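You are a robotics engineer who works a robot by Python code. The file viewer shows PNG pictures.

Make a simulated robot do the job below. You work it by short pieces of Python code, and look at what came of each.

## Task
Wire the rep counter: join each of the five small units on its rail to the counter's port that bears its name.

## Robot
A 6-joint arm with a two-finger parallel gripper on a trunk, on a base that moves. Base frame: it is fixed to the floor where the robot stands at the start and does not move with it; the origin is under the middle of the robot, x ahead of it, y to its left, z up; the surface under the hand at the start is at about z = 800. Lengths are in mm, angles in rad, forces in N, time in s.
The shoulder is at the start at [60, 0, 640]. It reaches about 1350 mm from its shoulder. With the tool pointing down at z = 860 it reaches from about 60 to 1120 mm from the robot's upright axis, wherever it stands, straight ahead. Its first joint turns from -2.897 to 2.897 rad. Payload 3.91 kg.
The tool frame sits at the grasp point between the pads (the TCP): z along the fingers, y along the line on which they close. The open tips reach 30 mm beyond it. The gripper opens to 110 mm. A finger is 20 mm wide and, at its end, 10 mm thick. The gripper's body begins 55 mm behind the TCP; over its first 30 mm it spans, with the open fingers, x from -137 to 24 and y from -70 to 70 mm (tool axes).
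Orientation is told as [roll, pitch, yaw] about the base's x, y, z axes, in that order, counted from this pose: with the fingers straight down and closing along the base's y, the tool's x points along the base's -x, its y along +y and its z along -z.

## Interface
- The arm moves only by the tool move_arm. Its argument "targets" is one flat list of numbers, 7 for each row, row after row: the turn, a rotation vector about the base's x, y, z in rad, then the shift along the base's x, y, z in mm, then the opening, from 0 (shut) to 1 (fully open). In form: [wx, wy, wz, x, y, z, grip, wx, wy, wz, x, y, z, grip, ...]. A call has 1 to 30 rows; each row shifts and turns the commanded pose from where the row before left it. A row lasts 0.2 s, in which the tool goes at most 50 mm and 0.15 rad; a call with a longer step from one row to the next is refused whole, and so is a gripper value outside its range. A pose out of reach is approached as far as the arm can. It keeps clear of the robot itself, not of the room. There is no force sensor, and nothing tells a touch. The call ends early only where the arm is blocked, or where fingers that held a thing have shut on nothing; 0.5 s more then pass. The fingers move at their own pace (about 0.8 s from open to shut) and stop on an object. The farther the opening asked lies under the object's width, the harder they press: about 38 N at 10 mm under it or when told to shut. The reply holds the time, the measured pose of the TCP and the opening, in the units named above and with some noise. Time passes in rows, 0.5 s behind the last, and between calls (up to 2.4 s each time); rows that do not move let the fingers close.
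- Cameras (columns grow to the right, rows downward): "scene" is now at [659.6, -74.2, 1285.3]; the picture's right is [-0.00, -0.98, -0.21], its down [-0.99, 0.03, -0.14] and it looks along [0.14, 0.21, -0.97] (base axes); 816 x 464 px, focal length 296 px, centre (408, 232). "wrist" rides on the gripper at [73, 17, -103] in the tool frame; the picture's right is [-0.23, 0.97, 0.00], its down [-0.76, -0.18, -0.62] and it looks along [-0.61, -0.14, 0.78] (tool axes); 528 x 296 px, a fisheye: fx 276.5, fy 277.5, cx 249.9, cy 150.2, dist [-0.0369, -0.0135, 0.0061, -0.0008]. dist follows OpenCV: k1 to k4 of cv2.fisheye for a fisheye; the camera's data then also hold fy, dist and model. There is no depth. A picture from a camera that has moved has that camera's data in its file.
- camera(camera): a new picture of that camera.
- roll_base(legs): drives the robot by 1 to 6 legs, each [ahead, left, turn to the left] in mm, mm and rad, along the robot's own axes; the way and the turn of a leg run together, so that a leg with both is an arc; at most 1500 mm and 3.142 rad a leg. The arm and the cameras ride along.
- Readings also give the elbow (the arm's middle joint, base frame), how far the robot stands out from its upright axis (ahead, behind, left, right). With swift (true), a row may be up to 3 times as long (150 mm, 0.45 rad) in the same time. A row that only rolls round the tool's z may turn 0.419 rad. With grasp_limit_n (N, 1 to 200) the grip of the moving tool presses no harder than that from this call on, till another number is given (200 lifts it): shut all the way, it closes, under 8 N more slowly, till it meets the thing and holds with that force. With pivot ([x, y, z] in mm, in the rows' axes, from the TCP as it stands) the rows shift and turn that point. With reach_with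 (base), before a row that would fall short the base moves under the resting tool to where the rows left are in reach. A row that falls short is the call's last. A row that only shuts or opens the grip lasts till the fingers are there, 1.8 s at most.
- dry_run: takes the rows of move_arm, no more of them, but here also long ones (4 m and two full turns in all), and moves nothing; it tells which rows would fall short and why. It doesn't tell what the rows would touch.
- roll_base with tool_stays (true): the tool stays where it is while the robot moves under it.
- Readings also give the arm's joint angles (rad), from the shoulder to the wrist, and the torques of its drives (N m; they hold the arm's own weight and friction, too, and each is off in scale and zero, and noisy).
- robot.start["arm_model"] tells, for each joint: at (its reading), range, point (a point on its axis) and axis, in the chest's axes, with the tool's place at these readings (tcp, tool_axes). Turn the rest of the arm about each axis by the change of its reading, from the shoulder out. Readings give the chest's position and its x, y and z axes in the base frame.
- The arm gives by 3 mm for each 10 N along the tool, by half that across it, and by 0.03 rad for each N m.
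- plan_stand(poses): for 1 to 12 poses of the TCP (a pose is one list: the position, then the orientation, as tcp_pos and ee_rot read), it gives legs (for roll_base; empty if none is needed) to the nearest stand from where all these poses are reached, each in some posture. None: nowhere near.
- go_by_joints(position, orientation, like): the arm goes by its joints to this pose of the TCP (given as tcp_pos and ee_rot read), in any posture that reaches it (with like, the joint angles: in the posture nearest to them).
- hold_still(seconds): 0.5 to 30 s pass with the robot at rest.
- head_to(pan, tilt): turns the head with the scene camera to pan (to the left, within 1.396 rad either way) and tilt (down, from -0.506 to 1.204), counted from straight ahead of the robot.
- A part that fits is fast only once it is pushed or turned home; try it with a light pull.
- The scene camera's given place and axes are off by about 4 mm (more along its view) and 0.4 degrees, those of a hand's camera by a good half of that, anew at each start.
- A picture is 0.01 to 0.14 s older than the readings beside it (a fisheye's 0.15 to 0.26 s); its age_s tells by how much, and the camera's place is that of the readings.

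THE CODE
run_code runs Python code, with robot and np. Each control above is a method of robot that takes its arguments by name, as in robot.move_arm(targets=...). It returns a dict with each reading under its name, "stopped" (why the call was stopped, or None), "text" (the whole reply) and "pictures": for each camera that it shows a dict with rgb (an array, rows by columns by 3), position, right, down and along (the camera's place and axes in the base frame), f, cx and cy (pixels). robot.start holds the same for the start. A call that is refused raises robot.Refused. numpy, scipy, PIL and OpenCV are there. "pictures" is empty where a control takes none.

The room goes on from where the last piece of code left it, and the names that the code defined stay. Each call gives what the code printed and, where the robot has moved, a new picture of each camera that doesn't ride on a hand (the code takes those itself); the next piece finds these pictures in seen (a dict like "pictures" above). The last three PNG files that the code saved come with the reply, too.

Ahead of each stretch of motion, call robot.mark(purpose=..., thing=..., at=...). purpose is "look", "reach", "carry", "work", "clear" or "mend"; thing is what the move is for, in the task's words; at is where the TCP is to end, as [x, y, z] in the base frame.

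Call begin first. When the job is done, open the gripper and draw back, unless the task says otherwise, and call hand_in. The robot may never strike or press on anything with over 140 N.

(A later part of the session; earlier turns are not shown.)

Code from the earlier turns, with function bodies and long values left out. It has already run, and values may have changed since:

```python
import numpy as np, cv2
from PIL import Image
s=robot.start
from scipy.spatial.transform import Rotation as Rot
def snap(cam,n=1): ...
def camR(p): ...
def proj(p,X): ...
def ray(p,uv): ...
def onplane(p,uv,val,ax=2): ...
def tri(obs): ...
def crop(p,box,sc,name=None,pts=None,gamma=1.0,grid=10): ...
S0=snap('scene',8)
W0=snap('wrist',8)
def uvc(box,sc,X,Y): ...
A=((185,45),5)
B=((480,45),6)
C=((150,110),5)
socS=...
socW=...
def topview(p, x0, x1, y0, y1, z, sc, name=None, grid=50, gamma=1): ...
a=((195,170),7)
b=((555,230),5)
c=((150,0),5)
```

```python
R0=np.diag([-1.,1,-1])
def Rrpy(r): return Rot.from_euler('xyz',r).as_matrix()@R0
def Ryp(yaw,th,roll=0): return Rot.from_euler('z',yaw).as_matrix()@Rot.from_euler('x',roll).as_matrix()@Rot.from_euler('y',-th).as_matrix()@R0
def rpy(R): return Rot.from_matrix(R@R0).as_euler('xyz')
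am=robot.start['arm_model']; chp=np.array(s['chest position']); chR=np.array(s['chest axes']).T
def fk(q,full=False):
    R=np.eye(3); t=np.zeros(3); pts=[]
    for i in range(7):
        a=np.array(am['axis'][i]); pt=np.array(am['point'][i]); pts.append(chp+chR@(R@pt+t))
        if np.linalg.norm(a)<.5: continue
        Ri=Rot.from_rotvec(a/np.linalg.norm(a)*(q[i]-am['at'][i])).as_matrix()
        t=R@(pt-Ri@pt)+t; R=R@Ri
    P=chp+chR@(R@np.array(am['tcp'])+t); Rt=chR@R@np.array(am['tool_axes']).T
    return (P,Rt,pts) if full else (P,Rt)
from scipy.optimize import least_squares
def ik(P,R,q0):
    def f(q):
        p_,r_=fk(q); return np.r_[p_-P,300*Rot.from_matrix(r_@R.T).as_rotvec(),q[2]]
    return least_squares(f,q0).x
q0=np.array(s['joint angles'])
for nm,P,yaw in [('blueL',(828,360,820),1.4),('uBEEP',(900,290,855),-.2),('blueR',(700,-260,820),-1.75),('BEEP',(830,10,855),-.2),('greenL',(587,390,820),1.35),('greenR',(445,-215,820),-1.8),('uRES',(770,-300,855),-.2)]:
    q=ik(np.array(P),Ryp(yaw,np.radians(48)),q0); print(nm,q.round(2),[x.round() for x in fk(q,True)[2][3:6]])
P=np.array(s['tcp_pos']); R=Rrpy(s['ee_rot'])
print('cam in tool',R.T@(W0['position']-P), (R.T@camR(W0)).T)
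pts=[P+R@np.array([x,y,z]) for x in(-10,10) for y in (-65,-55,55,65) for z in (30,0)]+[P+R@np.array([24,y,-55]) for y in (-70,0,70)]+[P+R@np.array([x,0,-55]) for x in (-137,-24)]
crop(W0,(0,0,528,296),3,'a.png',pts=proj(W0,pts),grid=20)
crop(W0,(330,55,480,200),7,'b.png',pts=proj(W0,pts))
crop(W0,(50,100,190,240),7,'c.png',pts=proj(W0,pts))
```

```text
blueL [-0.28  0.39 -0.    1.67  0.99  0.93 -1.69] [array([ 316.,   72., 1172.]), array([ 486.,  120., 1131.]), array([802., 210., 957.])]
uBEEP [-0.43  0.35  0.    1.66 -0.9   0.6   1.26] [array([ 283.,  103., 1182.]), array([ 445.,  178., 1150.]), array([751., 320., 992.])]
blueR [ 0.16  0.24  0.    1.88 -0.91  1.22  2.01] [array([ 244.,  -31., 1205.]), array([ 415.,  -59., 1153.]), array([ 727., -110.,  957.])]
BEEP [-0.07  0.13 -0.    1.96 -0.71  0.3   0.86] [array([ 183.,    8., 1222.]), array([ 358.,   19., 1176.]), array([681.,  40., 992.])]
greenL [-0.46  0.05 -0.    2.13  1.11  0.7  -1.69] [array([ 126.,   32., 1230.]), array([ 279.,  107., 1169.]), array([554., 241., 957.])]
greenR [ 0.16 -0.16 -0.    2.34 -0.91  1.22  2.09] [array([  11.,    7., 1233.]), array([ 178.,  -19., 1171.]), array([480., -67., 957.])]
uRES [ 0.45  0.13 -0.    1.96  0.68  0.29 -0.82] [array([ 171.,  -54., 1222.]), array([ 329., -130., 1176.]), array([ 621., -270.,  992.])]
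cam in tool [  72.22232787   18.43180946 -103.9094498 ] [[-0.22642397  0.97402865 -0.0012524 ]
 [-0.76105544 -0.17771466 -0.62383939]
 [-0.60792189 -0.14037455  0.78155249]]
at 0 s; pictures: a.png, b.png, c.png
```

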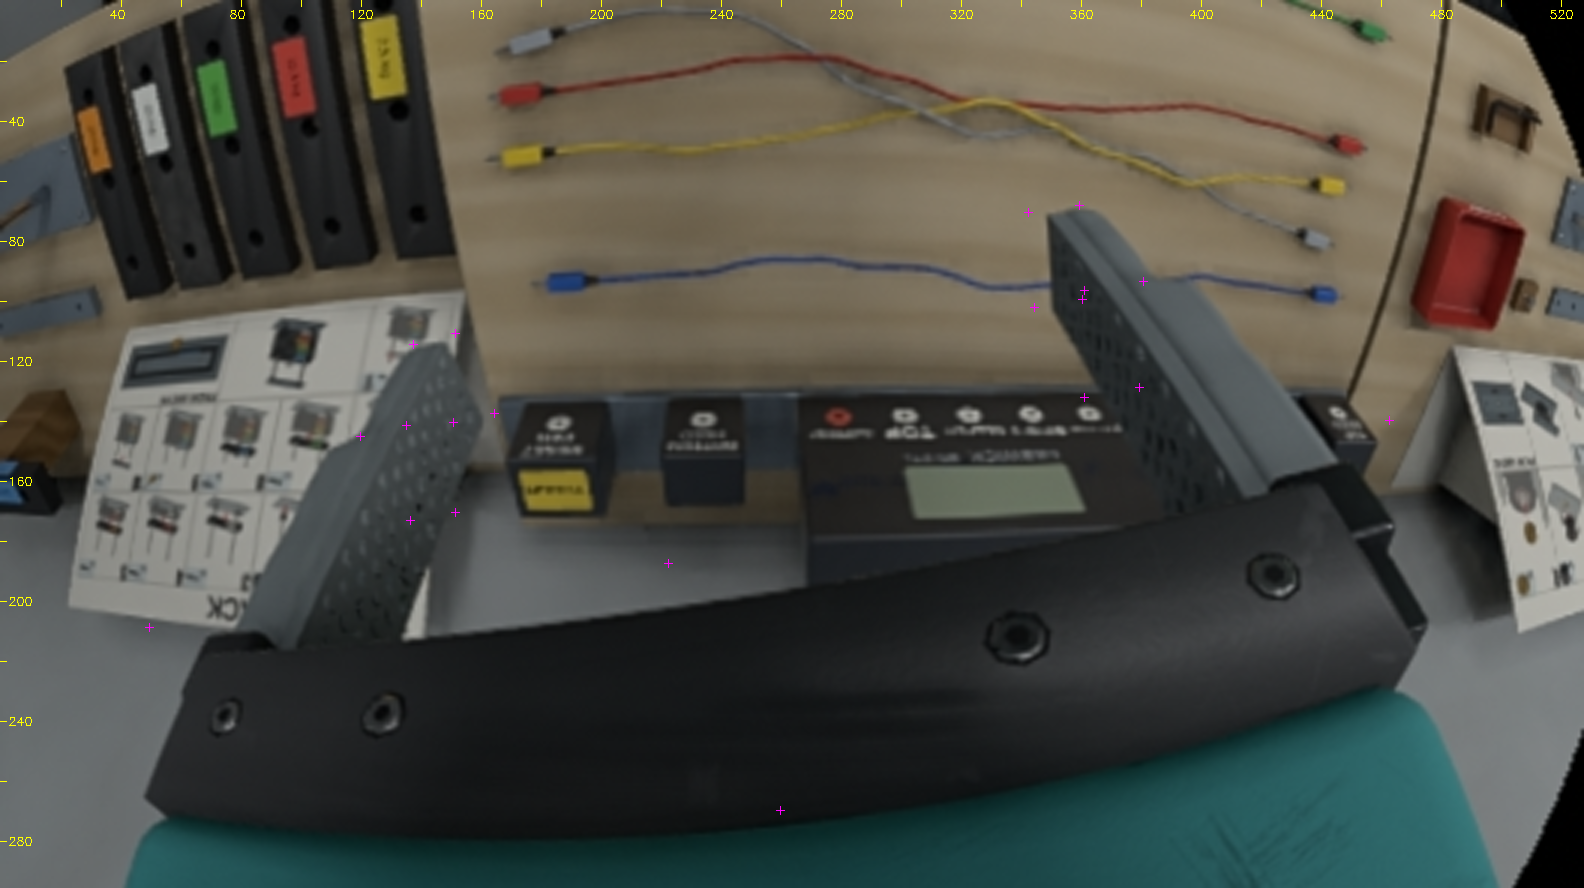

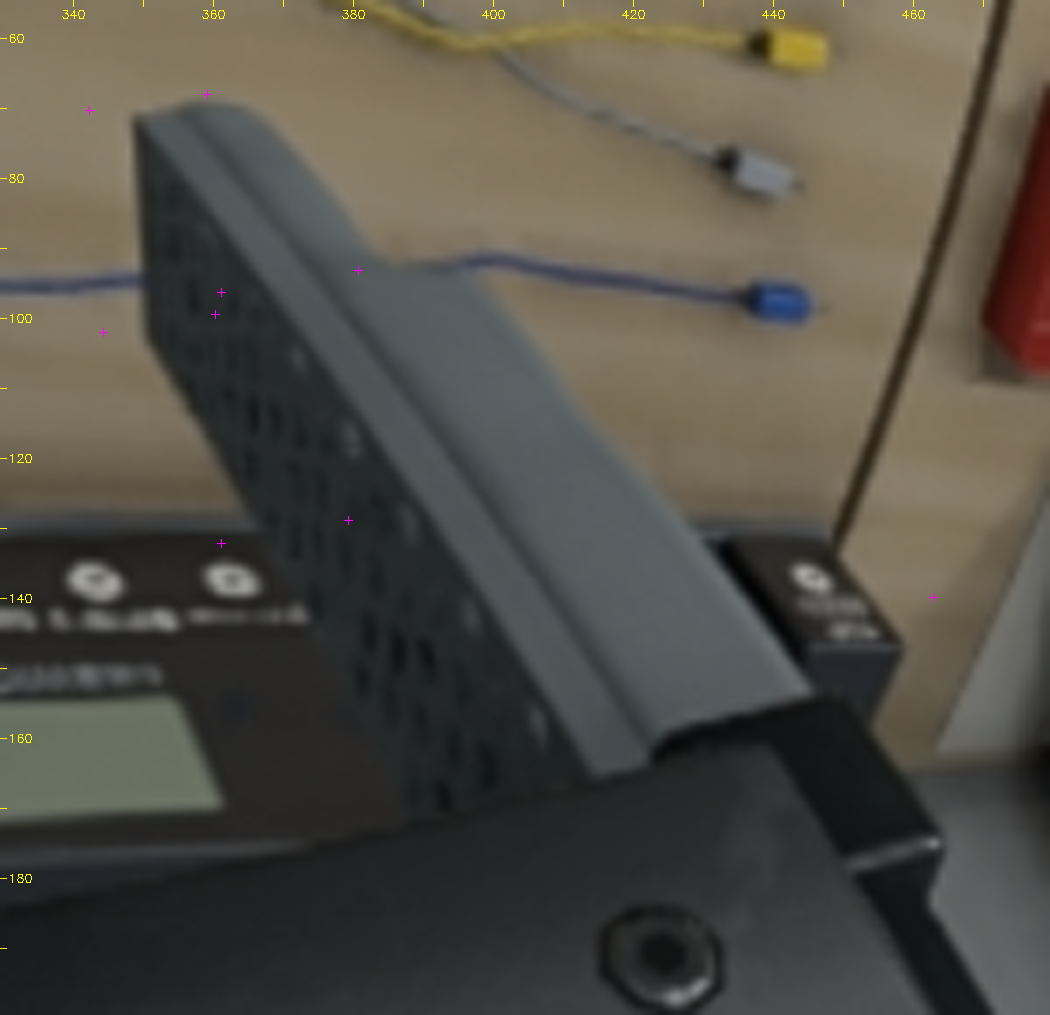

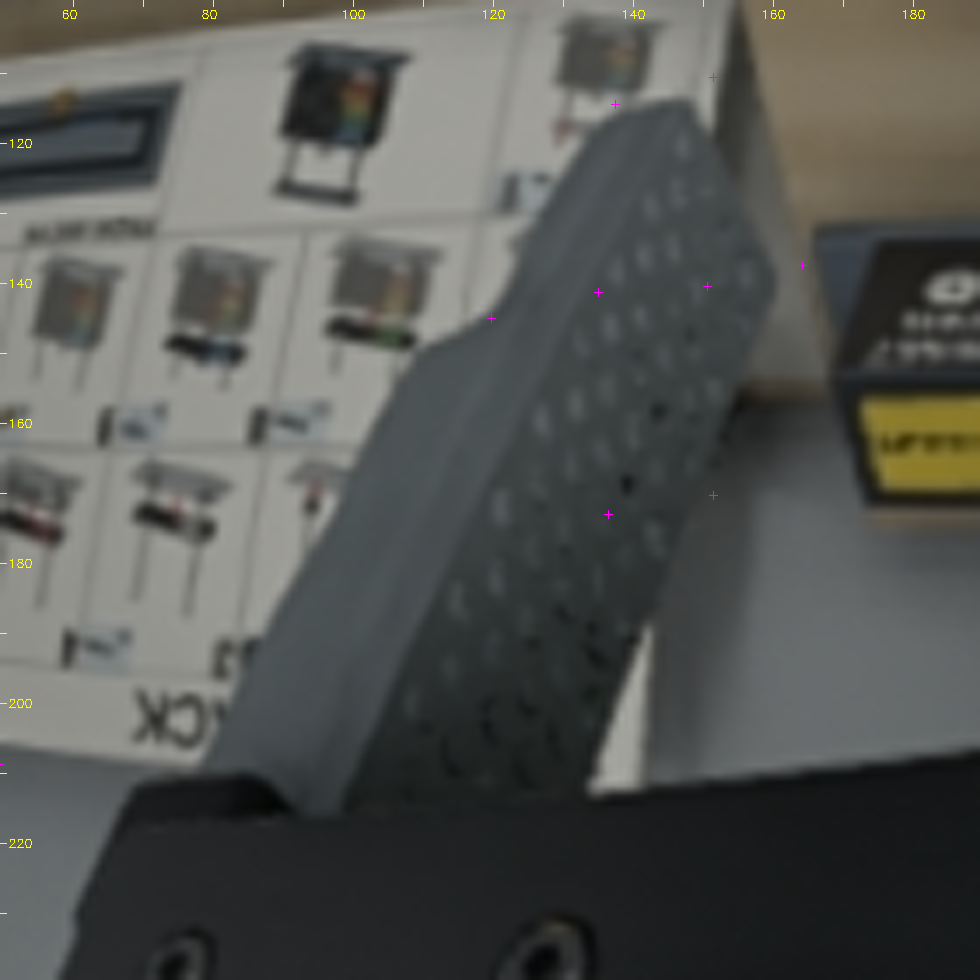

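```python
from scipy.spatial.transform import Slerp
from scipy.special import comb
cmd={'P':np.array(s['tcp_pos'],float),'R':R0.copy(),'g':1.0}
LOG=[]; VIEWS=[dict(name='W0',p=W0,P=np.array(s['tcp_pos']),R=Rrpy(s['ee_rot']),cP=cmd['P'].copy(),cR=cmd['R'].copy())]
def plan(P1,R1=None,g1=None,ctrl=(),vmax=45,wmax=0.14,rs=(0,1),gs=(0,1),off=(0,0,0),ramp=2.0,nmin=1):
    """Bezier path of the tool point `off` to P1; rotation over share rs, grip over share gs"""
    off=np.array(off,float); R1=cmd['R'] if R1 is None else R1; g1=cmd['g'] if g1 is None else g1
    C=np.array([cmd['P']+cmd['R']@off]+[np.array(c,float) for c in ctrl]+[np.array(P1,float)]); n=len(C)-1
    t=np.linspace(0,1,401)
    X=sum(comb(n,i)*(t**i*(1-t)**(n-i))[:,None]*C[i] for i in range(n+1))
    L=np.r_[0,np.cumsum(np.linalg.norm(np.diff(X,axis=0),axis=1))]; a=L/L[-1] if L[-1]>1e-6 else t
    rv=Rot.from_matrix(R1@cmd['R'].T).as_rotvec()
    fr=np.clip((a-rs[0])/(rs[1]-rs[0]),0,1); fg=np.clip((a-gs[0])/(gs[1]-gs[0]),0,1)
    Rs=Rot.from_rotvec(fr[:,None]*rv).as_matrix()@cmd['R']; T=X-Rs@off
    c=np.maximum(np.linalg.norm(np.diff(T,axis=0),axis=1)/vmax,np.diff(fr)*np.linalg.norm(rv)/wmax)+1e-9
    Cc=np.r_[0,np.cumsum(c)]
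    N=nmin
    while True:
        k=np.arange(N)+.5; w=np.minimum(1,np.minimum(k,N-k)/ramp+0.1)
        if w.sum()>=Cc[-1]: break
        N+=1
    u=np.interp(np.r_[0,np.cumsum(w)]/w.sum()*Cc[-1],Cc,t)
    f=np.interp(u,t,fr); Tp=np.c_[[np.interp(u,t,T[:,i]) for i in range(3)]].T; G=cmd['g']+(g1-cmd['g'])*np.interp(u,t,fg)
    rows=[list((f[i+1]-f[i])*rv)+list(Tp[i+1]-Tp[i])+[float(np.clip(G[i+1],0,1))] for i in range(N)]
    cmd['P']=Tp[-1].copy(); cmd['R']=R1.copy(); cmd['g']=g1
    return rows
def griprow(g):
    cmd['g']=g; return [[0,0,0,0,0,0,g]]
last=None
def run(rows,**kw):
    global last
    assert len(rows)<=30,len(rows)
    r=robot.move_arm(targets=[float(x) for row in rows for x in row],**kw); last=r
    P=np.array(r['tcp_pos']); R=Rrpy(r['ee_rot'])
    print(len(rows),'rows t',r['t'],'stopped',r['stopped'],'tcp',P,'err',(P-cmd['P']).round(1),'rerr',Rot.from_matrix(R@cmd['R'].T).as_rotvec().round(3),'grip',r['grip_width'],'\n   q',r['joint angles'],'tau',r['joint torques'])
    LOG.append(dict(r={k:v for k,v in r.items() if k!='pictures'},cP=cmd['P'].copy(),cR=cmd['R'].copy()))
    return r
def view(name,n=6):
    p=snap('wrist',n); v=dict(name=name,p=p,P=np.array(last['tcp_pos']),R=Rrpy(last['ee_rot']),cP=cmd['P'].copy(),cR=cmd['R'].copy(),w=last['grip_width'])
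    VIEWS.append(v); print(name,'cam in read tool',(v['R'].T@(p['position']-v['P'])).round(2),'in cmd tool',(v['cR'].T@(p['position']-v['cP'])).round(2))
    return p
save=dict(cmd)
rows=plan((680,130,1040),Ryp(0.55,np.radians(20)),0.7)
d=robot.dry_run(targets=[float(x) for row in rows for x in row]); print(d['text'])
```

```text
every row is in reach
at 0 s; pictures: scene
```

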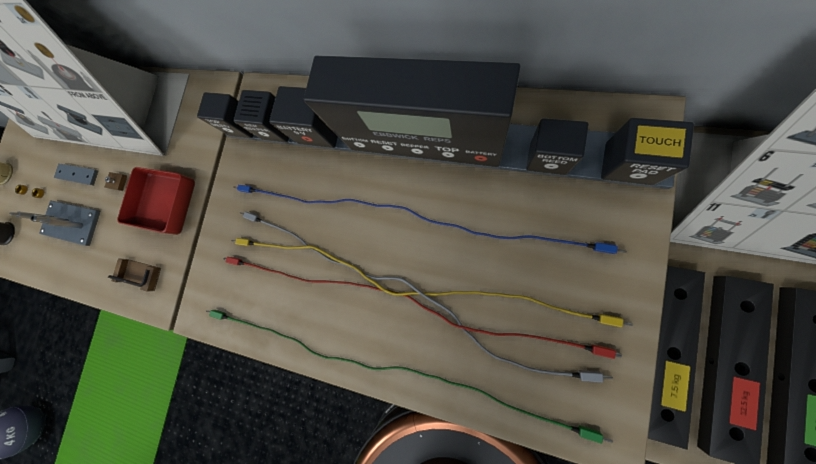

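```python
robot.mark(purpose='reach',thing='blue lead, left plug',at=[826,342,825])
run(rows)
W1=view('W1')
crop(W1,(0,0,528,296),3,'a.png',grid=20)
```

```text
9 rows t 3.1 stopped None tcp [ 679.6  131.  1043.2] err [-0.4  1.   3.2] rerr [ 0.    -0.002  0.001] grip 78.1 
   q [-0.168, -0.052, 0.0, 1.703, 0.14, 1.166, -0.419] tau [-0.92, -24.22, -0.49, -22.92, 0.28, -0.61, 0.19]
W1 cam in read tool [  73.23   17.2  -101.91] in cmd tool [  72.18   18.26 -104.7 ]
at 3 s; pictures: scene, a.png
```

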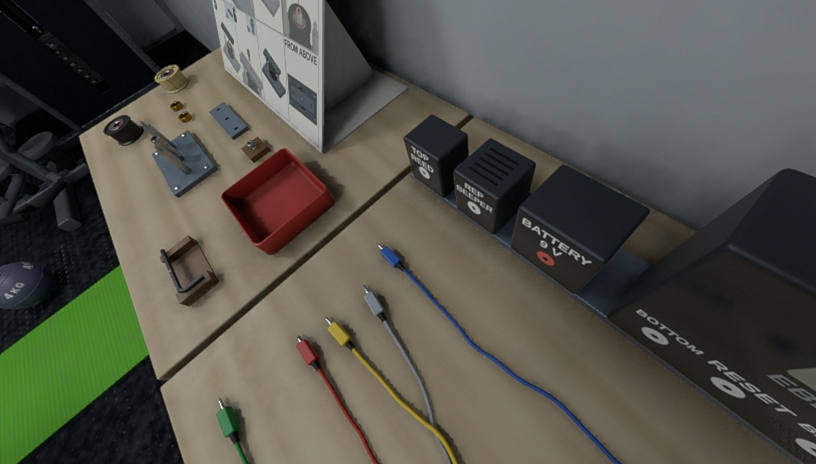

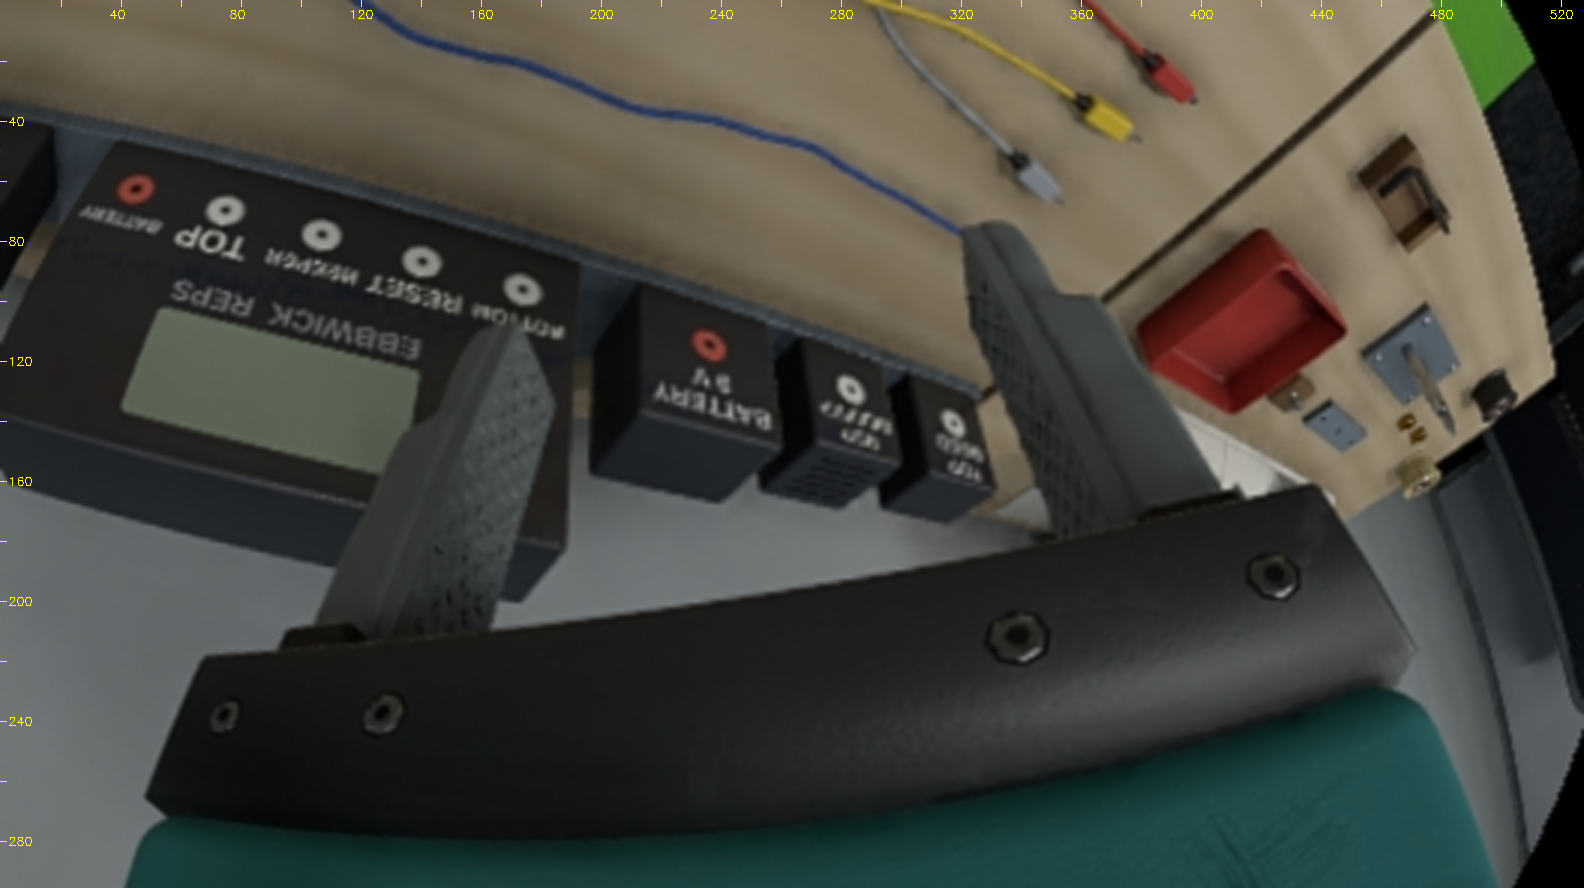

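```python
S1=snap('scene',6); VIEWS[0]['s']=S0; VIEWS[1]['s']=S1
for v in VIEWS:
    p=v['s']; print(p['position'], v['cR'].T@(p['position']-v['cP']), '\n',(v['cR'].T@camR(p)).T.round(4))
    w=v['p']; print(' rel wrist cam', camR(w).T@(p['position']-w['position']), Rot.from_matrix(camR(w).T@camR(p)).as_rotvec())
print(last['text'])
crop(S1,(0,0,816,464),2,'a.png',grid=20)
```

```text
[ 659.6  -74.2 1285.3] [-123.2   19.   -46.4] 
 [[ 2.000e-04 -9.773e-01  2.116e-01]
 [ 9.897e-01  3.050e-02  1.400e-01]
 [-1.433e-01  2.094e-01  9.673e-01]]
 rel wrist cam [ 44.8803  112.73445 163.52346] [ 0.42686481 -0.81589473  2.87190839]
[ 755.   198.8 1127.5] [-123.80226256   19.45214495  -48.05521658] 
 [[-0.002  -0.9775  0.2112]
 [ 0.9893  0.029   0.1432]
 [-0.1461  0.2092  0.9669]]
 rel wrist cam [ 45.4685  113.30191 163.43418] [ 0.43067842 -0.81581444  2.872378  ]
t: 3.1
tcp_pos: [679.6, 131.0, 1043.2]
ee_rot: [-0.001, -0.351, 0.551]
grip_width: 78.1
joint angles: [-0.168, -0.052, 0.0, 1.703, 0.14, 1.166, -0.419]
joint torques: [-0.92, -24.22, -0.49, -22.92, 0.28, -0.61, 0.19]
elbow: [74.5, 3.0, 1232.4]
joints allow a turn about the tool's z of: [3.316, -2.443]
robot x, y, heading: [-3.4, 0.1, 0.003]
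stands out: [786.0, 305.0, 305.0, 305.0]
chest position: [61.5, -0.2, 639.8]
chest axes: [[1.0, 0.0, -0.0028], [0.0, 1.0, -0.0003], [0.0028, 0.0003, 1.0]]
head pan, tilt: [0.213, -0.145]
at 3 s; pictures: a.png
```

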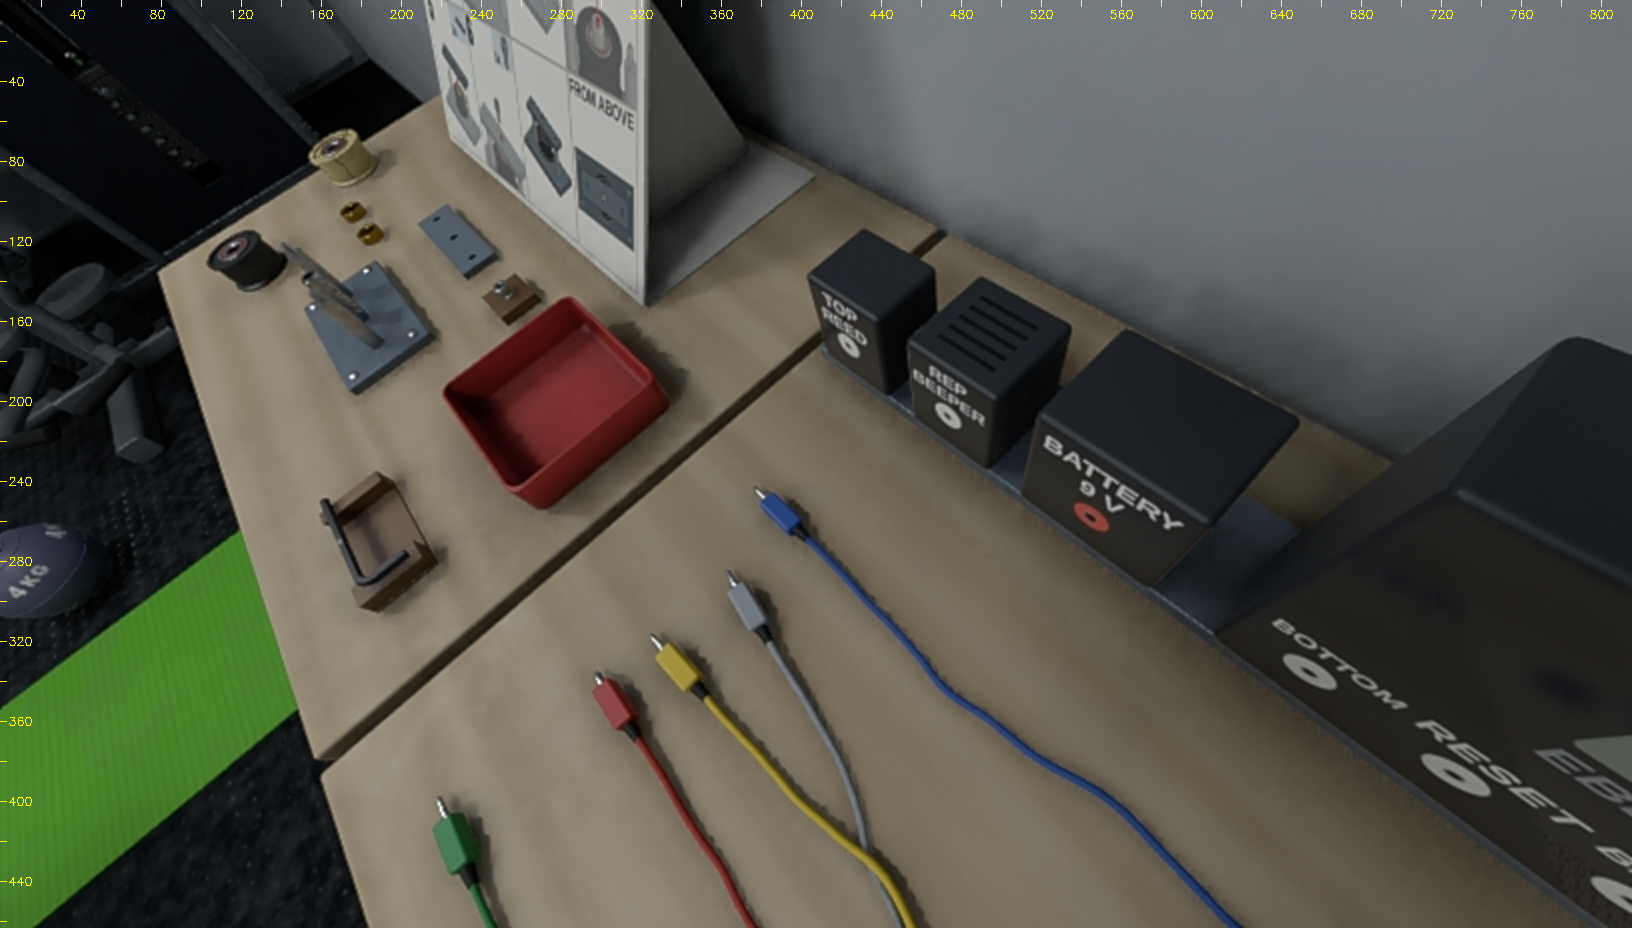

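```python
robot.mark(purpose='look',thing='blue lead, left plug',at=[680,130,1040])
last=robot.head_to(pan=0.0,tilt=0.9); print(last['text'])
S2=snap('scene',6); W2=view('W2'); VIEWS[-1]['s']=S2
v=VIEWS[-1];p=S2
print(p['position'], v['cR'].T@(p['position']-v['cP']), '\n',(v['cR'].T@camR(p)).T.round(4))
crop(S2,(0,0,816,464),2,'a.png',grid=20)
```

```text
t: 4.6
tcp_pos: [679.6, 130.9, 1043.3]
ee_rot: [-0.003, -0.351, 0.551]
grip_width: 78.1
joint angles: [-0.168, -0.054, 0.0, 1.703, 0.14, 1.166, -0.419]
joint torques: [-1.0, -24.01, -0.3, -22.79, 0.12, -0.57, 0.3]
elbow: [74.5, 3.0, 1232.4]
robot x, y, heading: [-3.4, 0.1, 0.003]
stands out: [756.0, 305.0, 305.0, 305.0]
chest position: [61.5, -0.2, 639.8]
chest axes: [[1.0, 0.0, -0.0028], [0.0, 1.0, -0.0003], [0.0028, 0.0003, 1.0]]
head pan, tilt: [0.072, 0.541]
cut short: leg 1
W2 cam in read tool [  73.23   17.   -101.94] in cmd tool [  72.2    18.18 -104.81]
[ 712.3  158.6 1100. ] [-60.44442247   7.49940384 -41.85069574] 
 [[-0.0016 -0.9975  0.0711]
 [ 0.8585 -0.0379 -0.5116]
 [ 0.5129  0.0602  0.8563]]
at 5 s; pictures: scene, a.png
```

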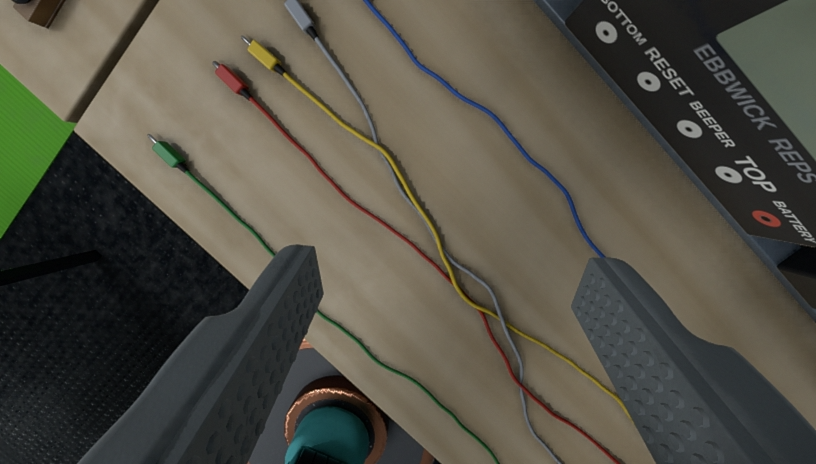

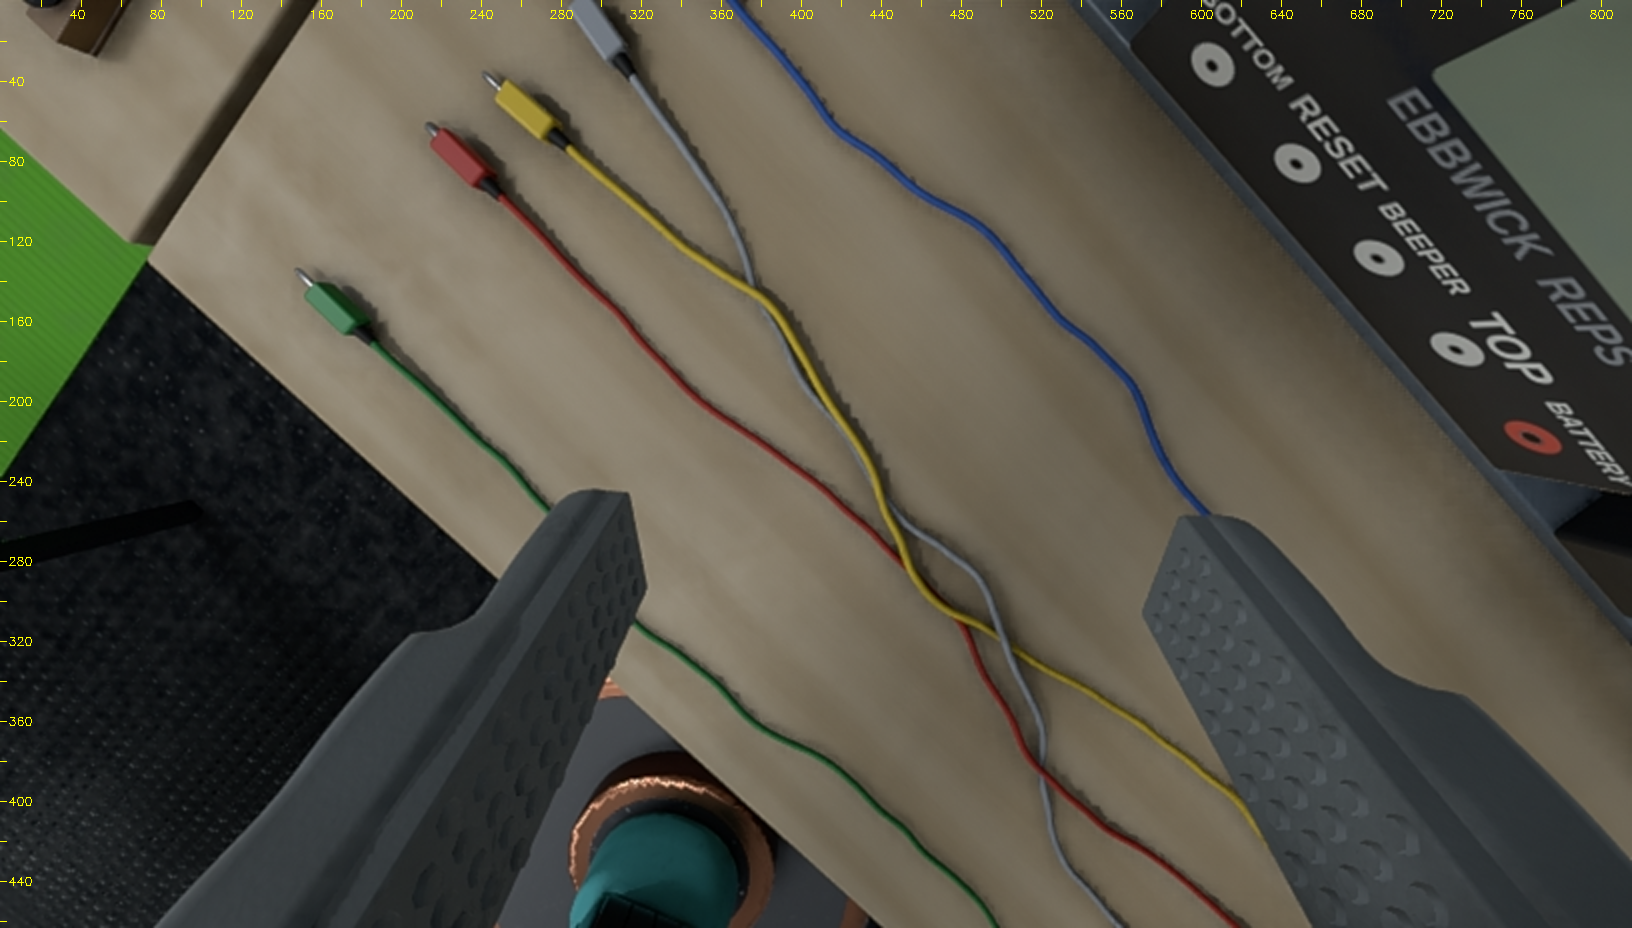

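```python
from scipy.ndimage import map_coordinates
YAW=-0.2; Uv=np.array([np.cos(YAW),np.sin(YAW),0]); Vv=np.array([-np.sin(YAW),np.cos(YAW),0]); Z=np.array([0,0,1.])
O=np.array([857.7,7.4,838.5])
def onface(p,uv,O_=None):
    O_=O if O_ is None else O_
    d=ray(p,uv); o=p['position']; return o+d*((O_-o)@Uv)/(d@Uv)
SOC={k:onface(S0,uv) for k,uv in socS.items()}
for k in SOC: print(k,SOC[k].round(1),((SOC[k]-O)@Vv).round(1))
def rays(p,uv):
    uv=np.asarray(uv,float)
    if p.get('model')=='fisheye':
        x=(uv[:,0]-p['cx'])/p['f']; y=(uv[:,1]-p['cy'])/p['fy']; td=np.maximum(np.hypot(x,y),1e-9); th=td.copy(); k=p['dist']
        for i in range(15): th=td/(1+k[0]*th**2+k[1]*th**4+k[2]*th**6+k[3]*th**8)
        d=np.c_[np.sin(th)*x/td,np.sin(th)*y/td,np.cos(th)]
    else:
        d=np.c_[(uv[:,0]-p['cx'])/p['f'],(uv[:,1]-p['cy'])/p['f'],np.ones(len(uv))]; d/=np.linalg.norm(d,axis=1)[:,None]
    return d@camR(p).T
def ringfit(p,X,red=False,search=9):
    H,Wd=p['rgb'].shape[:2]
    if (X-p['position'])@p['along']<10: return None
    ang=np.linspace(0,2*np.pi,16); b=proj(p,X+(13+search)*(np.cos(ang)[:,None]*Vv+np.sin(ang)[:,None]*Z)); c=proj(p,X)[0]
    if not(4<c[0]<Wd-4 and 4<c[1]<H-4): return None
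    x0,y0=np.maximum(b.min(0).astype(int),0); x1,y1=np.minimum(b.max(0).astype(int)+1,[Wd-1,H-1])
    xx,yy=np.meshgrid(np.arange(x0,x1+1),np.arange(y0,y1+1)); uv=np.c_[xx.ravel(),yy.ravel()]
    def tof(uv):
        d=rays(p,uv); Q=p['position']+d*(((X-p['position'])@Uv)/(d@Uv))[:,None]-X; return np.c_[Q@Vv,Q[:,2]]
    q=tof(uv); Jx=tof(uv+[1,0])-q; Jy=tof(uv+[0,1])-q
    I=p['f32'][yy.ravel(),xx.ravel()]; I=I[:,0] if red else I.mean(1)
    best=None
    for a in np.arange(-search,search+.1,1):
        for b_ in np.arange(-search,search+.1,1):
            r=np.hypot(q[:,0]-a,q[:,1]-b_); m=r<12.5
            if m.sum()<15: continue
            T=((r[m]<9.7)&(r[m]>2.5)).astype(float)
            if T.std()==0: continue
            cc=np.corrcoef(T,I[m])[0,1]
            if best is None or cc>best[0]: best=(cc,a,b_)
    if best is None: return None
    m=np.hypot(q[:,0]-best[1],q[:,1]-best[2])<13; q=q[m];I=I[m];Jx=Jx[m];Jy=Jy[m]
    from scipy.special import erf
    def f(x):
        e=q-x[:2]; r=np.hypot(*e.T)+1e-6; n=e/r[:,None]; g=np.hypot((n*Jx).sum(1),(n*Jy).sum(1))*x[6]*1.414+1e-6
        return x[4]+(x[5]-x[4])*.5*(erf((x[2]-r)/g)-erf((x[3]-r)/g))-I
    o=least_squares(f,[best[1],best[2],9.7,2.5,np.percentile(I,10),np.percentile(I,90),0.7],loss='soft_l1',f_scale=6)
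    x=o.x; rel=np.sqrt(np.mean(o.fun**2))/max(x[5]-x[4],1)
    Xn=X+x[0]*Vv+x[1]*Z
    return dict(uv=proj(p,Xn)[0],X=Xn,ro=x[2],ri=x[3],rel=rel,cc=best[0],d=x[:2])
OBS=[]
for i,v in enumerate(VIEWS):
    for c in 'ps':
        if i==2 and c=='p': continue
        for k in SOC:
            r=ringfit(v[c],SOC[k],'BAT' in k)
            if r and r['cc']>.65 and r['rel']<.17:
                OBS.append((i,c,k,r['uv'])); print(i,c,k,r['uv'].round(2),r['d'].round(1),round(r['ro'],2),round(r['ri'],2),round(r['rel'],2),round(r['cc'],2))
```

```text
uTOP [931.6 371.8 842.4] 371.8
uBEEP [915.7 293.4 841.5] 291.8
uBAT [897.8 205.2 840.5] 201.9
BOT [877.9 107.1 839.4] 101.8
RES [868.   58.2 838.4] 51.8
BEEP [857.9   8.5 838.2] 1.2
TOP [847.8 -41.2 837.1] -49.6
BAT [837.8 -90.9 836.6] -100.3
uBOT [ 817.5 -190.8  834.4] -202.2
uRES [ 795.2 -301.   833.1] -314.7
0 p uTOP [445.52 137.26] [1.3 0.4] 8.56 0.69 0.08 0.81
0 p BOT [362.62 137.42] [-0.9  1.3] 9.26 0.99 0.05 0.83
0 p RES [343.12 137.62] [-1.9  2. ] 9.39 0.88 0.07 0.81
0 p BEEP [322.63 138.  ] [-2.1  2.4] 9.24 -0.08 0.06 0.81
0 p TOP [301.24 138.17] [-1.8  2.6] 9.46 0.94 0.05 0.83
0 p BAT [279.12 138.6 ] [-2.1  3.1] 9.33 0.79 0.06 0.76
0 p uBOT [234.02 139.44] [-2.4  4.3] 9.34 1.24 0.04 0.79
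0 p uRES [185.83 140.75] [-2.3  5.1] 9.24 0.67 0.04 0.8
0 s uTOP [227.42 129.56] [-1.5  0.8] 9.08 1.73 0.06 0.8
0 s uBEEP [263.28 133.6 ] [-0.8  0.5] 9.07 1.43 0.07 0.81
0 s uBAT [306.56 138.4 ] [-0.4  0.4] 9.14 2.02 0.08 0.78
0 s BOT [359.  144.3] [-0.2  0. ] 9.48 1.56 0.06 0.86
0 s RES [387.16 147.46] [-0.5  0.3] 9.56 1.78 0.06 0.86
0 s BEEP [416.69 150.75] [-0.3 -0.2] 9.54 1.81 0.05 0.87
0 s TOP [447.62 154.23] [0.1 0.3] 9.56 2.09 0.08 0.89
0 s BAT [480.18 157.83] [0.2 0.2] 9.37 1.75 0.06 0.88
0 s uBOT [550.74 165.73] [0.3 1. ] 9.55 1.96 0.06 0.89
0 s uRES [637.74 175.51] [0.3 0.6] 9.48 2.3 0.06 0.87
1 p uTOP [317.44 140.76] [-2.4  0.6] 9.43 1.05 0.05 0.83
1 p uBEEP [283.22 129.48] [-3.6  1. ] 9.37 1.7 0.04 0.85
1 p uBAT [236.07 114.67] [-4.9  1.6] 9.31 2.56 0.03 0.87
1 p BOT [173.78  96.15] [-6.6  2.2] 9.37 2.16 0.04 0.88
1 p RES [140.2   86.76] [-7.9  2.9] 9.39 2.25 0.04 0.89
1 p BEEP [106.77  77.84] [-8.5  2.9] 9.48 2.26 0.04 0.89
1 p TOP [74.64 69.65] [-9.   3.7] 9.42 2.29 0.05 0.89
1 p BAT [44.87 62.56] [-9.8  4. ] 9.41 2.86 0.03 0.86
1 s uTOP [423.87 172.28] [ 1.5 -3.3] 9.58 2.08 0.06 0.88
1 s uBEEP [473.49 207.42] [ 0.4 -3.1] 9.6 2.33 0.06 0.88
1 s uBAT [544.93 258.03] [-1.3 -2.9] 9.5 2.94 0.06 0.89
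1 s BOT [654.08 335.34] [-3.5 -2.7] 9.57 2.41 0.07 0.92
1 s RES [726.85 386.92] [-5.2 -2.3] 9.58 2.63 0.08 0.92
1 s BEEP [818.82 451.75] [-6.5 -2.1] 9.99 3.21 0.08 0.91
2 s BOT [605.71  32.07] [-3.  -2.8] 9.46 2.51 0.06 0.94
2 s RES [648.02  81.33] [-4.3 -2.2] 9.51 2.5 0.05 0.92
2 s BEEP [688.67 128.65] [-4.9 -2.4] 9.54 2.5 0.06 0.91
2 s TOP [727.81 174.24] [-5.6 -1.7] 9.57 2.48 0.06 0.92
2 s BAT [765.55 218.23] [-6.5 -1.6] 9.52 3.37 0.06 0.88
at 5 s; pictures: none, as the robot has not moved
```

```python
MW_R=np.array([[-0.2274,0.9738,-0.002],[-0.7615,-0.1791,-0.6229],[-0.607,-0.1402,0.7823]]).T
u_,_,vt=np.linalg.svd(MW_R); MW_R=u_@vt; MW_t=np.array([72.7,17.4,-103.2])
def toolpose(v):
    w=v['p']; u_,_,vt=np.linalg.svd(camR(w)); R=(u_@vt)@MW_R.T; return w['position']-R@MW_t,R
def adj(p,x,dv=None,c0=None):
    q=dict(p); Rc=camR(p); R=Rc@Rot.from_rotvec(x[3:6]).as_matrix(); t=p['position']+Rc@x[:3]
    if dv is not None:
        D=Rot.from_rotvec(dv[3:6]).as_matrix(); R=D@R; t=c0+D@(t-c0)+dv[:3]
    q['position']=t; q['right'],q['down'],q['along']=R.T
    q['f']=p['f']*(1+x[6]); q['cx']=p['cx']+x[7]; q['cy']=p['cy']+x[8]
    if 'fy' in p: q['fy']=p['fy']*(1+x[6])
    return q
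sift=cv2.SIFT_create(contrastThreshold=0.015)
def planematch(pa,pb,box=(400,1100,-600,800),z=797,sc=1.0):
    ims=[cv2.cvtColor(topview(p,*box,z,sc,grid=10000),cv2.COLOR_RGB2GRAY) for p in (pa,pb)]
    ka,da=sift.detectAndCompute(ims[0],None); kb,db=sift.detectAndCompute(ims[1],None); out=[]
    for m,n in cv2.BFMatcher().knnMatch(da,db,k=2):
        a=np.array(ka[m.queryIdx].pt); b=np.array(kb[m.trainIdx].pt)
        if m.distance<.75*n.distance and np.linalg.norm(a-b)<25 and ka[m.queryIdx].size<16 and min(a)>25:
            g=lambda e:[box[1]-e[1]/sc,box[3]-e[0]/sc,z]
            out.append((proj(pa,g(a))[0],proj(pb,g(b))[0]))
    return list({tuple(np.round(a,1)):(a,b) for a,b in out}.values())
OBS=[o for o in OBS if o[3][0]<805]
XOBS=[]
cams=[(0,'s'),(0,'p'),(1,'s'),(1,'p'),(2,'s')]
import itertools
for (i,c),(j,d) in itertools.combinations(cams,2):
    m=planematch(VIEWS[i][c],VIEWS[j][d]); print(i,c,j,d,len(m))
    for a,b in m:
        k='x%d'%len(XOBS); XOBS+=[(i,c,k,a),(j,d,k,b)]
def trifast(cs,ob):
    # ob: list of (i,c,key,uv); returns points and residuals
    keys=sorted({o[2] for o in ob}); ki={k:n for n,k in enumerate(keys)}
    A=np.zeros((len(keys),3,3)); b=np.zeros((len(keys),3)); grp={}
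    for n,o in enumerate(ob): grp.setdefault((o[0],o[1]),[]).append(n)
    idx=np.array([ki[o[2]] for o in ob]); UV=np.array([o[3] for o in ob]); D=np.zeros((len(ob),3)); C=np.zeros((len(ob),3))
    for g,ns in grp.items(): D[ns]=rays(cs[g],UV[ns]); C[ns]=cs[g]['position']
    M=np.eye(3)-D[:,:,None]*D[:,None,:]; w=np.ones(len(ob))
    for it in range(2):
        A[:]=0;b[:]=0; np.add.at(A,idx,M*w[:,None,None]); np.add.at(b,idx,np.einsum('nij,nj->ni',M,C)*w[:,None])
        X=np.linalg.solve(A+1e-12*np.eye(3),b[...,None])[...,0]; w=1e5/((X[idx]-C)**2).sum(1)
    res=np.zeros((len(ob),2))
    for g,ns in grp.items(): res[ns]=proj(cs[g],X[idx[ns]])-UV[ns]
    return dict(zip(keys,X)),res
def BA(ob,sv=(0.4,0.001),sf=0.005,verbose=True):
    nV=len(VIEWS); c0=[toolpose(v)[0] for v in VIEWS]
    sig=np.r_[[2.3,2.3,3,.004,.004,.004,sf,1,1],[4,4,6,.007,.007,.007,sf,1,1],np.tile([sv[0]]*3+[sv[1]]*3,nV)]
    wt=np.array([1/0.6 if o[2][0]=='x' else 1/0.15 for o in ob])[:,None]
    def mk(x): return {(i,c):adj(v[c],x[:9] if c=='p' else x[9:18],x[18+6*i:24+6*i],c0[i]) for i,v in enumerate(VIEWS) for c in 'ps' if c in v}
    def f(y):
        X,res=trifast(mk(y*sig),ob); r=(res*wt).ravel(); r=np.sign(r)*np.sqrt(4*np.log1p(r*r/4)); return np.r_[r,y]
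    o=least_squares(f,np.zeros(len(sig)),max_nfev=40); x=o.x*sig; cs=mk(x); X,res=trifast(cs,ob)
    if verbose:
        np.set_printoptions(suppress=True,linewidth=150)
        print('cost',o.cost,'\nwrist',x[:9].round(4),'\nscene',x[9:18].round(4),'\n',x[18:].reshape(-1,6).round(4))
        for g in cs:
            m=[n for n,o_ in enumerate(ob) if (o_[0],o_[1])==g and o_[2][0]!='x']
            if m: print(g,len(m),np.sqrt((res[m]**2).mean()).round(2),end='; ')
        print()
        for k in SOC:
            if k in X: print(k,X[k].round(1),((X[k]-O)@Uv).round(1),((X[k]-O)@Vv).round(1))
    return x,cs,X
x,cs,X=BA(OBS+XOBS)
x,cs,X=BA(OBS+XOBS,sv=(2,0.004))
```

```text
0 s 0 p 33
0 s 1 s 57
0 s 1 p 21
0 s 2 s 27
0 p 1 s 11
0 p 1 p 17
0 p 2 s 3
1 s 1 p 5
1 s 2 s 20
1 p 2 s 9
cost 185.33600934741094 
wrist [ 1.2517 -1.4694  5.0499  0.001  -0.0022 -0.0019  0.0015 -0.6458 -0.4646] 
scene [ 1.5303  1.1779 -1.9433  0.0002  0.0023 -0.      0.0029  0.6263 -0.6623] 
 [[ 0.0532 -0.0864 -0.0811  0.0001 -0.0003 -0.0002]
 [ 0.1198  0.1081 -0.0206 -0.0002  0.0002 -0.0004]
 [-0.1754 -0.0186  0.1016 -0.0001  0.0002  0.0004]]
(0, 'p') 8 0.07; (0, 's') 10 0.06; (1, 'p') 8 0.06; (1, 's') 5 0.1; (2, 's') 5 0.04; 
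uTOP [928.1 367.4 843.8] -2.5 366.8
uBEEP [912.2 289.3 843.5] -2.6 287.1
uBAT [893.8 201.1 843.8] -3.1 197.0
BOT [873.5 103.3 844. ] -3.6 97.1
RES [863.3  54.2 844.2] -3.8 47.0
BEEP [853.2   5.3 844.2] -4.0 -2.9
TOP [843.  -43.4 844.4] -4.3 -52.8
BAT [832.9 -92.3 844.4] -4.5 -102.6
uBOT [ 813.3 -190.4  843. ] -4.2 -202.7
uRES [ 790.4 -297.7  844.4] -5.3 -312.4
cost 183.17783897053403 
wrist [ 0.7364 -0.4814  2.7551  0.0011 -0.0014 -0.0014  0.0009 -0.8915 -0.7013] 
scene [ 1.2747  0.5241 -4.162   0.0004  0.0007 -0.0001  0.0011  0.8078 -0.8638] 
 [[ 0.0775 -0.6797 -0.3747 -0.0002  0.0002 -0.0003]
 [ 0.9251  1.3053  0.2542 -0.0006  0.0006 -0.0015]
 [-1.0076 -0.621   0.1129 -0.0001 -0.0007  0.0013]]
(0, 'p') 8 0.07; (0, 's') 10 0.06; (1, 'p') 8 0.06; (1, 's') 5 0.09; (2, 's') 5 0.04; 
uTOP [928.6 368.6 845.9] -2.3 368.1
uBEEP [912.6 290.3 845.4] -2.4 288.2
uBAT [894.3 201.9 845.6] -2.8 197.9
BOT [873.9 103.7 845.7] -3.3 97.6
RES [863.7  54.5 845.8] -3.5 47.4
BEEP [853.5   5.5 845.8] -3.7 -2.7
TOP [843.3 -43.5 845.8] -4.0 -52.7
BAT [833.2 -92.4 845.9] -4.2 -102.7
uBOT [ 813.5 -190.8  844.5] -3.9 -203.0
uRES [ 790.6 -298.2  845.9] -5.1 -312.9
at 5 s; pictures: none, as the robot has not moved
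```

```python
x,cs,X=BA(OBS+XOBS,verbose=False); CAL=x[:18].copy()
def setsoc(X):
    global YAW,Uv,Vv,O
    for k in SOC: SOC[k]=X[k]
    Pts=np.array(list(SOC.values())); m=np.polyfit(Pts[:,1],Pts[:,0],1); YAW=-np.arctan(m[0])
    Uv=np.array([np.cos(YAW),np.sin(YAW),0]); Vv=np.array([-np.sin(YAW),np.cos(YAW),0]); O=SOC['BEEP'].copy()
setsoc(X); print(YAW)
from scipy.special import erf
from scipy.spatial import ConvexHull
def cover(poly,uv,sg):
    h=ConvexHull(poly,qhull_options='QJ'); d=(uv@h.equations[:,:2].T+h.equations[:,2])
    if len(poly)==4:
        return np.prod(.5*(1-erf(d/(sg*1.414))),1)
    return .5*(1-erf(d.max(1)/(sg*1.414)))
def cyl(a0,r0,a1,r1,n=12):
    t=np.linspace(0,2*np.pi,n,endpoint=False)
    return np.r_[np.c_[np.full(n,a0),r0*np.cos(t),r0*np.sin(t)],np.c_[np.full(n,a1),r1*np.cos(t),r1*np.sin(t)]]
DIM=dict(L=30.,W=13.,H=11.,pl=14.,pr=1.75,rl=10.,r0=4.,r1=2.8)
def boxpts(D): return np.array([[a*D['L']/2,b*D['W']/2,c*D['H']/2] for a in(-1,1) for b in(-1,1) for c in(-1,1)])
def layers(p,C,Rp,D,uv,sg):
    B=boxpts(D); pb=proj(p,C+B@Rp.T); e=Rp.T@(p['position']-C); sil=cover(pb,uv,sg); fs=[]
    for ax,hl in enumerate((D['L']/2,D['W']/2,D['H']/2)):
        if abs(e[ax])>hl: fs.append(cover(pb[B[:,ax]*np.sign(e[ax])>0],uv,sg)*min(1,(abs(e[ax])-hl)/np.linalg.norm(e)*8)+1e-9)
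    t=sum(fs); box=[f_*sil/t for f_ in fs]
    pin=[cover(proj(p,C+cyl(D['L']/2,D['pr'],D['L']/2+D['pl'],D['pr'])@Rp.T),uv,sg)]
    rel=[cover(proj(p,C+cyl(-D['L']/2,D['r0'],-D['L']/2-D['rl'],D['r1'])@Rp.T),uv,sg)]
    cab=[cover(proj(p,C+cyl(-D['L']/2-D['rl'],2,-D['L']/2-D['rl']-18,2)@Rp.T),uv,sg)]
    order=[cab,rel,box,pin] if e[0]<-D['L']/2 else ([pin,box,rel,cab] if e[0]>D['L']/2 else [box,pin,rel,cab])
    rem=np.ones(len(uv)); out=[]
    for g in order:
        out+=[a*rem for a in g]; rem=rem*(1-sum(g))
    return out,rem
def Rplug(yaw,pit=0,rol=0): return Rot.from_euler('ZYX',[yaw,-pit,rol]).as_matrix()
def patch(p,C,Rp,D,mask=None,mar=3.0,lw=0.3):
    H,Wd=p['rgb'].shape[:2]; D2=dict(D,L=D['L']+2*mar,W=D['W']+2*mar,H=D['H']+2*mar)
    Q=C+np.r_[boxpts(D2),cyl(0,1,D['L']/2+D['pl']+mar,D['pr']+mar),cyl(0,1,-D['L']/2-D['rl']-2,5)]@Rp.T
    if ((Q-p['position'])@p['along']).min()<10: return None
    b=proj(p,Q); x0,y0=np.maximum(b.min(0).astype(int)-2,0); x1,y1=np.minimum(b.max(0).astype(int)+3,[Wd-1,H-1])
    if x1<=x0 or y1<=y0: return None
    xx,yy=np.meshgrid(np.arange(x0,x1+1),np.arange(y0,y1+1)); uv=np.c_[xx.ravel(),yy.ravel()]
    m=cover(b,uv,1.5)>.15; n0=m.sum()
    if mask is not None: m&=~mask[uv[:,1],uv[:,0]]
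    if m.sum()<max(30,.3*n0): return None
    uv=uv[m]; I=p['f32'][uv[:,1],uv[:,0]]
    _,rem=layers(p,C,Rp,D,uv,1.5); 
    if (rem>.9).sum()<5: return None
    t=np.median(I[rem>.9],0); t/=np.linalg.norm(t)
    return uv,I-(1-lw)*np.outer(I@t,t)
def resid(p,pt,C,Rp,D,sg):
    uv,I=pt; L,rem=layers(p,C,Rp,D,uv,sg); u=(uv-uv.mean(0))/20
    A=np.array(L+[rem,rem*u[:,0],rem*u[:,1]]).T
    return (A@np.linalg.solve(A.T@A+0.02*np.eye(A.shape[1]),A.T@I)-I).ravel()
def fitplug(ps,C,yaw,D,free=('x','y','yaw'),masks=None,it=2):
    par=dict(D,x=C[0],y=C[1],z=C[2],yaw=yaw,pit=0.,sg=0.9)
    for k in range(it):
        g=lambda q:(np.array([q['x'],q['y'],q['z']]),Rplug(q['yaw'],q['pit']),q)
        pts=[patch(p,*g(par),mask=None if masks is None else masks[n],mar=5 if k==0 else 2.5) for n,p in enumerate(ps)]
        sc=np.array([.05 if a in('yaw','pit') else 1 for a in free]); b0=np.array([par[a] for a in free])
        def f(y):
            q=dict(par,**dict(zip(free,b0+y*sc)))
            return np.concatenate([resid(p,pt,*g(q),q['sg']*(1.5 if k==0 else 1)) for p,pt in zip(ps,pts) if pt is not None])
        o=least_squares(lambda y:f(y-10),np.zeros(len(free))+10,diff_step=2e-3,loss='soft_l1',f_scale=5,max_nfev=30)
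        par.update(zip(free,b0+(o.x-10)*sc))
    par['rms']=np.sqrt(np.mean(o.fun**2)); return par
def drawplug(p,C,Rp,D,size=400,half=None):
    B=boxpts(D); pb=proj(p,C+B@Rp.T); tp=proj(p,C+np.array([[D['L']/2,0,0],[D['L']/2+D['pl'],0,0],[-D['L']/2-D['rl'],0,0]])@Rp.T)
    al=np.r_[pb,tp]; c=(al.min(0)+al.max(0))/2; h=half or np.ptp(al,axis=0).max()*.75+3; s_=size/(2*h)
    M=np.array([[s_,0,size/2-s_*c[0]],[0,s_,size/2-s_*c[1]]]); im=cv2.warpAffine(p['rgb'],M,(size,size),flags=cv2.INTER_CUBIC); im=(255*(im/255.)**.75).astype(np.uint8)
    T=lambda a:tuple(int(round(z)) for z in M@np.r_[a,1])
    for i in range(8):
        for j in range(i):
            if bin(i^j).count('1')==1: cv2.line(im,T(pb[i]),T(pb[j]),(255,0,255),1)
    for a in tp: cv2.drawMarker(im,T(a),(0,255,255),cv2.MARKER_CROSS,7,1)
    return im
a=((195,170),7);b=((555,230),5)
init={'blueR':(uvc(*b,255,90),-1.75),'yelR':(uvc(*b,284,455),-1.72),'redR':(uvc(*b,246,610),-1.76),'greyR':(uvc(*b,184,735),-1.6),'greenR':(uvc(*b,181,1023),-1.83),
 'blueL':(uvc(*a,339,130),1.4),'greyL':(uvc(*a,383,326),1.22),'yelL':(uvc(*a,329,504),1.45),'redL':(uvc(*a,265,635),1.35),'greenL':(uvc(*a,148,1010),1.35)}
ps=[cs[0,'s'],cs[1,'s'],cs[2,'s']]; ims=[]
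for k in ('greenL','yelL','redL'):
    D=dict(DIM,**(dict(pl=9.5,pr=2.75) if 'red' in k else {}))
    r=fitplug(ps,onplane(ps[0],init[k][0],805),init[k][1],D,free=('x','y','z','yaw'),it=1)
    r=fitplug(ps,[r['x'],r['y'],r['z']],r['yaw'],D,free=('x','y','z','yaw','L','W','H','pl','rl','sg'))
    print(k,{a_:round(float(b_),2) for a_,b_ in r.items()})
    ims.append(np.hstack([drawplug(p,np.array([r['x'],r['y'],r['z']]),Rplug(r['yaw']),r,350) for p in ps]))
Image.fromarray(np.vstack(ims)).save('a.png')
i1=np.hstack([crop(S2,(280,230,360,320),8),crop(S2,(550,240,630,330),8)]); Image.fromarray(i1).save('b.png')
i1=np.hstack([crop(W2,(140,90,200,150),11),crop(W2,(300,60,360,120),11)]); Image.fromarray(i1).save('c.png')
```

```text
-0.20402491562911568
greenL {'L': 27.09, 'W': 9.95, 'H': 18.63, 'pl': 8.41, 'pr': 1.75, 'rl': 12.94, 'r0': 4.0, 'r1': 2.8, 'x': 585.94, 'y': 388.66, 'z': 802.47, 'yaw': 1.33, 'pit': 0.0, 'sg': 2.23, 'rms': 5.68}
yelL {'L': 27.2, 'W': 11.67, 'H': 12.49, 'pl': 12.61, 'pr': 1.75, 'rl': 9.55, 'r0': 4.0, 'r1': 2.8, 'x': 719.48, 'y': 347.7, 'z': 802.64, 'yaw': 1.44, 'pit': 0.0, 'sg': 1.19, 'rms': 5.35}
redL {'L': 26.12, 'W': 11.92, 'H': 23.43, 'pl': 9.6, 'pr': 2.75, 'rl': 8.0, 'r0': 4.0, 'r1': 2.8, 'x': 684.77, 'y': 363.74, 'z': 800.29, 'yaw': 1.33, 'pit': 0.0, 'sg': 2.09, 'rms': 5.23}
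at 5 s; pictures: a.png, b.png, c.png
```

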